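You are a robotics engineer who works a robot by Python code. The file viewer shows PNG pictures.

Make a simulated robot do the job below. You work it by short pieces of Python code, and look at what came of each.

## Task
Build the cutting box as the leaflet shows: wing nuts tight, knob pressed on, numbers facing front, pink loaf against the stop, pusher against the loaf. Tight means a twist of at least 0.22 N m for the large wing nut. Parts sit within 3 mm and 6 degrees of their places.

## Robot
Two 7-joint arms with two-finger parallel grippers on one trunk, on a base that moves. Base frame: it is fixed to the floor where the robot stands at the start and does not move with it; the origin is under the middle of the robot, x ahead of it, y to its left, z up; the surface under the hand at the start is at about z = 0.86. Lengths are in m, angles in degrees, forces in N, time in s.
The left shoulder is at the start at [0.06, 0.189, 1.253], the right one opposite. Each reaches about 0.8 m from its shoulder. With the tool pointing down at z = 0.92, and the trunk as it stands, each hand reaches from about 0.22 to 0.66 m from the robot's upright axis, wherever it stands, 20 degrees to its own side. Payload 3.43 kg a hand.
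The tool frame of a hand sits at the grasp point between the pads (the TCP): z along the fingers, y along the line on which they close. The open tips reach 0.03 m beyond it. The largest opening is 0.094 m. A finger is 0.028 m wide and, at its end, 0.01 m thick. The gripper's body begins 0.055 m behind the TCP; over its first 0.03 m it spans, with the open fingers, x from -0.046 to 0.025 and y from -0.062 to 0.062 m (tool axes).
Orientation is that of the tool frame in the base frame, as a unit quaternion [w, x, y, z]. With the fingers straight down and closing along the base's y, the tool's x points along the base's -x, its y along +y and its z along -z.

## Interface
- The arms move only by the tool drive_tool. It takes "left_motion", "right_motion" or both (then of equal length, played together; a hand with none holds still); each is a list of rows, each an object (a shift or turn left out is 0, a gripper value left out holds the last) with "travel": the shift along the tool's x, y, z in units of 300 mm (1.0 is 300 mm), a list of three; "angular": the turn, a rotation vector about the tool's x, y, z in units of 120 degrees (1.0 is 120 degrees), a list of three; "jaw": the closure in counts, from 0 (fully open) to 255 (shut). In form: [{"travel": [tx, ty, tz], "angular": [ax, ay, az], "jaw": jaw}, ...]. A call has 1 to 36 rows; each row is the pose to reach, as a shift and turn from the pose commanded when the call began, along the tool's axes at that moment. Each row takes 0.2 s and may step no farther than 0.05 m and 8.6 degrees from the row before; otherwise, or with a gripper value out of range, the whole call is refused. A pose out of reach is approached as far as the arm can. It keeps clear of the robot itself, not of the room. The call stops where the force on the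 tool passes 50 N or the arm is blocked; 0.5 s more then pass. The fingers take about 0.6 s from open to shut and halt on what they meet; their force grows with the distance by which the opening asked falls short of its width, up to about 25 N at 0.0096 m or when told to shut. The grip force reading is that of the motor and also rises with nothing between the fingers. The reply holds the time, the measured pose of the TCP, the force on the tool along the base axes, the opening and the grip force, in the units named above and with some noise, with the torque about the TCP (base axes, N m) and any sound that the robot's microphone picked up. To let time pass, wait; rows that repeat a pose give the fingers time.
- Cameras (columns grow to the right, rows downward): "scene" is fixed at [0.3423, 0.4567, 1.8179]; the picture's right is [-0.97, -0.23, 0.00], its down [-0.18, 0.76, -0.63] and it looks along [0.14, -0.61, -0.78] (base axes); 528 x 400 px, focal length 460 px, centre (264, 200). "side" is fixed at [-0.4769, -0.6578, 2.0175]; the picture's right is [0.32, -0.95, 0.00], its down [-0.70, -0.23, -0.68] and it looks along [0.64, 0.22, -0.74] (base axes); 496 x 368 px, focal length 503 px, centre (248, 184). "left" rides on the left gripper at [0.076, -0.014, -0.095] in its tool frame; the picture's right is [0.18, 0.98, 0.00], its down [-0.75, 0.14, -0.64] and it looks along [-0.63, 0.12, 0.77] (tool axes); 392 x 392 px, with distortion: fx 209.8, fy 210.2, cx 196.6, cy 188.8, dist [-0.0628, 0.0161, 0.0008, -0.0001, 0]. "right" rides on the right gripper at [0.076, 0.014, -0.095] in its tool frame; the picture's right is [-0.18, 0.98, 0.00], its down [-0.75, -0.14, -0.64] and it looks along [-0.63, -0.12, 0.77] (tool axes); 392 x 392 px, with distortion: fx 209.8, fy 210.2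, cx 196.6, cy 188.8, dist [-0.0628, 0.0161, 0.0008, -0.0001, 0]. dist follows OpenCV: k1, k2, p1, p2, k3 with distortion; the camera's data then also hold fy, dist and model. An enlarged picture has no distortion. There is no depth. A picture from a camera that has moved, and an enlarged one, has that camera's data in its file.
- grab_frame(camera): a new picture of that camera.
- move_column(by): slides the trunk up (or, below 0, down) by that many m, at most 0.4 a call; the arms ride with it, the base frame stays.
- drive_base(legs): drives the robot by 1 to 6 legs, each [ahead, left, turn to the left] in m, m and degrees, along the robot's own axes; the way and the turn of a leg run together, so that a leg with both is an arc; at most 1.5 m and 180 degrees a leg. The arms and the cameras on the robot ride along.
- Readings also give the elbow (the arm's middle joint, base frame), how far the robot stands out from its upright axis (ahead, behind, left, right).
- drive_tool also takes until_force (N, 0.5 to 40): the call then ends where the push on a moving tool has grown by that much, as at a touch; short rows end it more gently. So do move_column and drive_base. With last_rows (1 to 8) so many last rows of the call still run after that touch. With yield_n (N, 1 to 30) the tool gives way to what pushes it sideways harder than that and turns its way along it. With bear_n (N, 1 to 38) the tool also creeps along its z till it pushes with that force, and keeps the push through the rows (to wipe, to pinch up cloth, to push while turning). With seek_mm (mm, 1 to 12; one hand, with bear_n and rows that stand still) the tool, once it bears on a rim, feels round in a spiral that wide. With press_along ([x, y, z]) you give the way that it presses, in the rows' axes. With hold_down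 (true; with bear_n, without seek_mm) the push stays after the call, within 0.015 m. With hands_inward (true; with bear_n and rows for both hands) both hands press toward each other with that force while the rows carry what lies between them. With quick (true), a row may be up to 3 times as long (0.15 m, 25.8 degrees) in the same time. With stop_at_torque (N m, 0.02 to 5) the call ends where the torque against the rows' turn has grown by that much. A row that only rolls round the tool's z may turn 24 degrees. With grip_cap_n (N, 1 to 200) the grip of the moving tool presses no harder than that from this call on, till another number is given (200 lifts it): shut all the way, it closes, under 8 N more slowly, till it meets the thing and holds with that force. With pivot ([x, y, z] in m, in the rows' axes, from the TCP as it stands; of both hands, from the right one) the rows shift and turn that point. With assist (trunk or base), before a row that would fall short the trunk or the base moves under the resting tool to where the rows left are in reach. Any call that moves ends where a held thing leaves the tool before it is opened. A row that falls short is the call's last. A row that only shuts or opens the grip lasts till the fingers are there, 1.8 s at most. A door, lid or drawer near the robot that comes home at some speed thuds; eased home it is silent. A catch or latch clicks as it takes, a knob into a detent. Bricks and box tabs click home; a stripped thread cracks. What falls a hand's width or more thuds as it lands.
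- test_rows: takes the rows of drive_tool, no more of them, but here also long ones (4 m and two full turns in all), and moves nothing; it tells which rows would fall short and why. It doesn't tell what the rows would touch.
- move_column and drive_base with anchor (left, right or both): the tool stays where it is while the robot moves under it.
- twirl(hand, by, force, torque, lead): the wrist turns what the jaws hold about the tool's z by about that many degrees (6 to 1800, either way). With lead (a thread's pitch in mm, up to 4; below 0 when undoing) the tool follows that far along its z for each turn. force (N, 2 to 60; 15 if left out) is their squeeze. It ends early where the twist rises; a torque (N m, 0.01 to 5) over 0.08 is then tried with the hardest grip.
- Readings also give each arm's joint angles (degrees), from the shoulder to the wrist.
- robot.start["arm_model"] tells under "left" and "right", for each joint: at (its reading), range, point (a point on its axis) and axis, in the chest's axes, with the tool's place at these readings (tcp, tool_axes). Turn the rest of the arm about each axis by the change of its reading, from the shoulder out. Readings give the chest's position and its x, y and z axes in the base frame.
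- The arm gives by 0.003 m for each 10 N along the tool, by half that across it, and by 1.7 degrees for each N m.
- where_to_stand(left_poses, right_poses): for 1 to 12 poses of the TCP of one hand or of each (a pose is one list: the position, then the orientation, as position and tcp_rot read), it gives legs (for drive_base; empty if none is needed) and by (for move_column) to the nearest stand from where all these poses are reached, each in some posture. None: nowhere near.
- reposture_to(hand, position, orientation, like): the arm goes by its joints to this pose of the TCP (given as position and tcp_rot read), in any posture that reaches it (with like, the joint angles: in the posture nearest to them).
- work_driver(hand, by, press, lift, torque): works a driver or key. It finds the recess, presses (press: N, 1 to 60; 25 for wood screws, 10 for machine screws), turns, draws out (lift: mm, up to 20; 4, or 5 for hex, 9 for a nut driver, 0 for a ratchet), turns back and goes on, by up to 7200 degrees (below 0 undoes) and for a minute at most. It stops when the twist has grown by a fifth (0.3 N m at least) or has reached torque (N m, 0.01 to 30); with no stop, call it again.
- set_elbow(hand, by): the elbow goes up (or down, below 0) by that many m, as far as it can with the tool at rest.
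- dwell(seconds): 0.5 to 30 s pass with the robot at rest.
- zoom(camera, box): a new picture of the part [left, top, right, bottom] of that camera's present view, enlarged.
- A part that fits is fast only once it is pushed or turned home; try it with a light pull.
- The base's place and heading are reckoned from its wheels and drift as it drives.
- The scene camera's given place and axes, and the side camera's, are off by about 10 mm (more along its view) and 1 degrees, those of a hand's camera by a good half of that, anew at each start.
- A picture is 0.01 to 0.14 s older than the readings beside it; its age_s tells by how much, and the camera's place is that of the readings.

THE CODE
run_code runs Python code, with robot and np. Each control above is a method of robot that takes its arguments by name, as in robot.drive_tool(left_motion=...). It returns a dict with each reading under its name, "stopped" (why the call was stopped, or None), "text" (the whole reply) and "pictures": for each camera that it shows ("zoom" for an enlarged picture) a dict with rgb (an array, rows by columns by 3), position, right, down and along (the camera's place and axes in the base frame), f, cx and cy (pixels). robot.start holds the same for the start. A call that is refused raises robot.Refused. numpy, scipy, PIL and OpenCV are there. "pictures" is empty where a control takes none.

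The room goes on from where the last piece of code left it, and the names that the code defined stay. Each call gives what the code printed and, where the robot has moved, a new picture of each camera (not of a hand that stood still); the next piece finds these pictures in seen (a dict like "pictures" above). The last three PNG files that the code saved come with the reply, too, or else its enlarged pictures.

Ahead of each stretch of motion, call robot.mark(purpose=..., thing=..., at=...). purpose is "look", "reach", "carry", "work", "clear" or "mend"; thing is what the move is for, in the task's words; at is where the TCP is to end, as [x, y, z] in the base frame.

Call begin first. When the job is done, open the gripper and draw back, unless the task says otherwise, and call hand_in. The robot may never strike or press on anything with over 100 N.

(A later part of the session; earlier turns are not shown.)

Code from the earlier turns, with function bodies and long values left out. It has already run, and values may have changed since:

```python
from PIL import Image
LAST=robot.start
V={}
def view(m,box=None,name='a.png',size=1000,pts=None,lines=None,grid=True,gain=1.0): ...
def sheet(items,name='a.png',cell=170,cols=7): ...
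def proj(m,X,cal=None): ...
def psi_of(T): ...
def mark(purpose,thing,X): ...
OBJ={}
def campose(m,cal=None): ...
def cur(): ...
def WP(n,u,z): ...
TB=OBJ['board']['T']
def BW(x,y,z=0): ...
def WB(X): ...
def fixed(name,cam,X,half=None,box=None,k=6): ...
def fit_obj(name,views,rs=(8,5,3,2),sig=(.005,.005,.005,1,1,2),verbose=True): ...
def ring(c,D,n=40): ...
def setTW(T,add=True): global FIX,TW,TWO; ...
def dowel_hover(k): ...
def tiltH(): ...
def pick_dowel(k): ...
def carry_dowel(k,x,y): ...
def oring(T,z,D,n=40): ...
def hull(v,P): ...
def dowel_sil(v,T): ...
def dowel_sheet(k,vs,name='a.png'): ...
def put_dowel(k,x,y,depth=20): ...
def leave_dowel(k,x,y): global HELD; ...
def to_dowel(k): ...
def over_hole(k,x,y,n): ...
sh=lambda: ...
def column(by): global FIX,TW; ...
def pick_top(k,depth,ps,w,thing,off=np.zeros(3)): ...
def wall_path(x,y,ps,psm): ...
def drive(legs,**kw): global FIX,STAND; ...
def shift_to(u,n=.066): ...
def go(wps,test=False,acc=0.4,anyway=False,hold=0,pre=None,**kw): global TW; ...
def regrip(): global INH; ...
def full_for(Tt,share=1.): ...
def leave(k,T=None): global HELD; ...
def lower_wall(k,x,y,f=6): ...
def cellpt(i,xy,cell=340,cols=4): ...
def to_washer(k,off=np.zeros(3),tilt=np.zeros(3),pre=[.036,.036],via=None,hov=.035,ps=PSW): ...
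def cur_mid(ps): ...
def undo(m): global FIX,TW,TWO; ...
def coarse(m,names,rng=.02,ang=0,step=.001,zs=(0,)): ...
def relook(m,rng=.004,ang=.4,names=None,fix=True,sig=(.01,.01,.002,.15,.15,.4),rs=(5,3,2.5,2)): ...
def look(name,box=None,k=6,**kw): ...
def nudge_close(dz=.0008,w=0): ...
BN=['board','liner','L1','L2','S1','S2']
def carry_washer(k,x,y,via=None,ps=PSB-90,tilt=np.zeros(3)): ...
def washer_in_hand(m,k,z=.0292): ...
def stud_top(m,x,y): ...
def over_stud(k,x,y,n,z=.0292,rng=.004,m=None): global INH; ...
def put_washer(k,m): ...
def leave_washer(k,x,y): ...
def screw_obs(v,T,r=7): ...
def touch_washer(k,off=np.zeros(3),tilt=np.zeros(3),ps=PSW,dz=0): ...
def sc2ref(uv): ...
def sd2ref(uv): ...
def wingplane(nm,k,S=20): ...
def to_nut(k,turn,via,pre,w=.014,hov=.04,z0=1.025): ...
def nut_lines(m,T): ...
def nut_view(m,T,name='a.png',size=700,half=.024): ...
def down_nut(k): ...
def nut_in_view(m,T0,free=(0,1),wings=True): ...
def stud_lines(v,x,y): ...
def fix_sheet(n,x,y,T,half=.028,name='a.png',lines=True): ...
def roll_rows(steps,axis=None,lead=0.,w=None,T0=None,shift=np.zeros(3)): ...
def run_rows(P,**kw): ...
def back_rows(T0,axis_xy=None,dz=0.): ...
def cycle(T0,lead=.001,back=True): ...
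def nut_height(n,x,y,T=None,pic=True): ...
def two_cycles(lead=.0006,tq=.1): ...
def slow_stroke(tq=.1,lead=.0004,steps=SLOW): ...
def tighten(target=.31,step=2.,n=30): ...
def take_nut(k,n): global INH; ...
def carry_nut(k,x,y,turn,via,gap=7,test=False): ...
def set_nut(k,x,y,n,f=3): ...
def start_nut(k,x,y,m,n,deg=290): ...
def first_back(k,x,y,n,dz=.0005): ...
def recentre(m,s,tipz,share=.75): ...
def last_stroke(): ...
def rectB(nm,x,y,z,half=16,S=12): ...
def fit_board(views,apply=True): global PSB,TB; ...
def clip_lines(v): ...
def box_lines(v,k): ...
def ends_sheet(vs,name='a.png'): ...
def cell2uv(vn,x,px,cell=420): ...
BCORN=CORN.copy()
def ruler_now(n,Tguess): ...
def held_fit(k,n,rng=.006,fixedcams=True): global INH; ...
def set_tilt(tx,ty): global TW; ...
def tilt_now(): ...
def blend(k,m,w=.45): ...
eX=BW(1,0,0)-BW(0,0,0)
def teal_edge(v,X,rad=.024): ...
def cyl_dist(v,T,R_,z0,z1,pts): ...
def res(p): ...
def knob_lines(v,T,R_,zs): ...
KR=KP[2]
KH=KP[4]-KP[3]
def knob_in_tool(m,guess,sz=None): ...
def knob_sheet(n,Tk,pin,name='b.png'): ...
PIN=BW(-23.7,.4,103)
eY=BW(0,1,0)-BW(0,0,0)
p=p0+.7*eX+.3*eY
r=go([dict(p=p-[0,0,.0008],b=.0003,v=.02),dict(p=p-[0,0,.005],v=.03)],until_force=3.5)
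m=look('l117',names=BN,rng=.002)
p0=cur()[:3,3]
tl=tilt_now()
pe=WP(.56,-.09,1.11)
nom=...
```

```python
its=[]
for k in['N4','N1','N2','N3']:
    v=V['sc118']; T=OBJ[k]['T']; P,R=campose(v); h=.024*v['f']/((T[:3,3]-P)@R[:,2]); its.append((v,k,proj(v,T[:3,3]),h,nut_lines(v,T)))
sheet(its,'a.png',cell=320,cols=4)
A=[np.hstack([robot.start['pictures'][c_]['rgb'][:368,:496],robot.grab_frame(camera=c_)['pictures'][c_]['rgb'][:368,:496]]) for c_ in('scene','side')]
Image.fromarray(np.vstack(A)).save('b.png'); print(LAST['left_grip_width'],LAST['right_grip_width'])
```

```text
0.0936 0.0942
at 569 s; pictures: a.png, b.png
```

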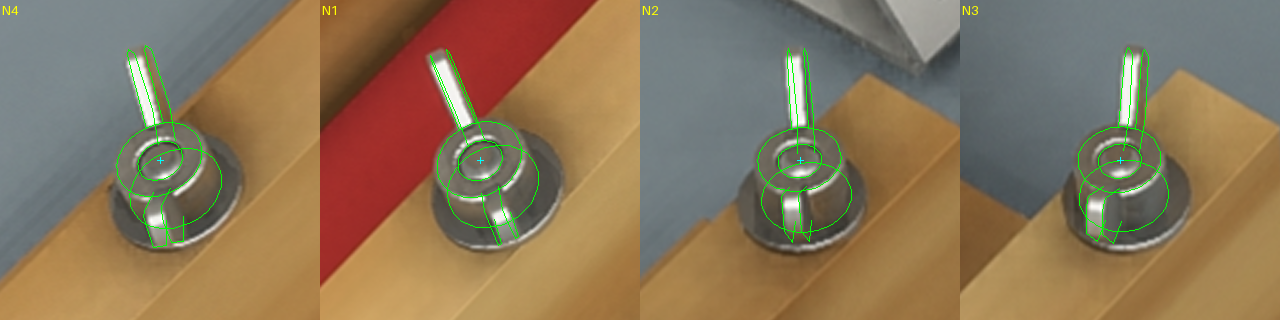

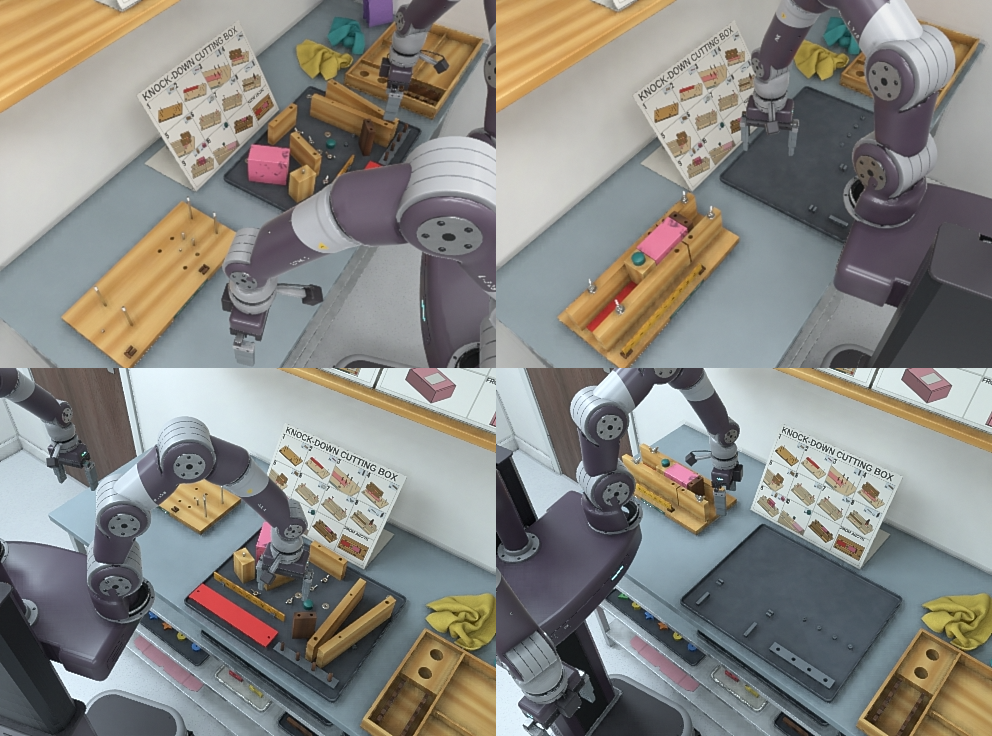

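Request:
hand_in()

```text
Handed in.
```

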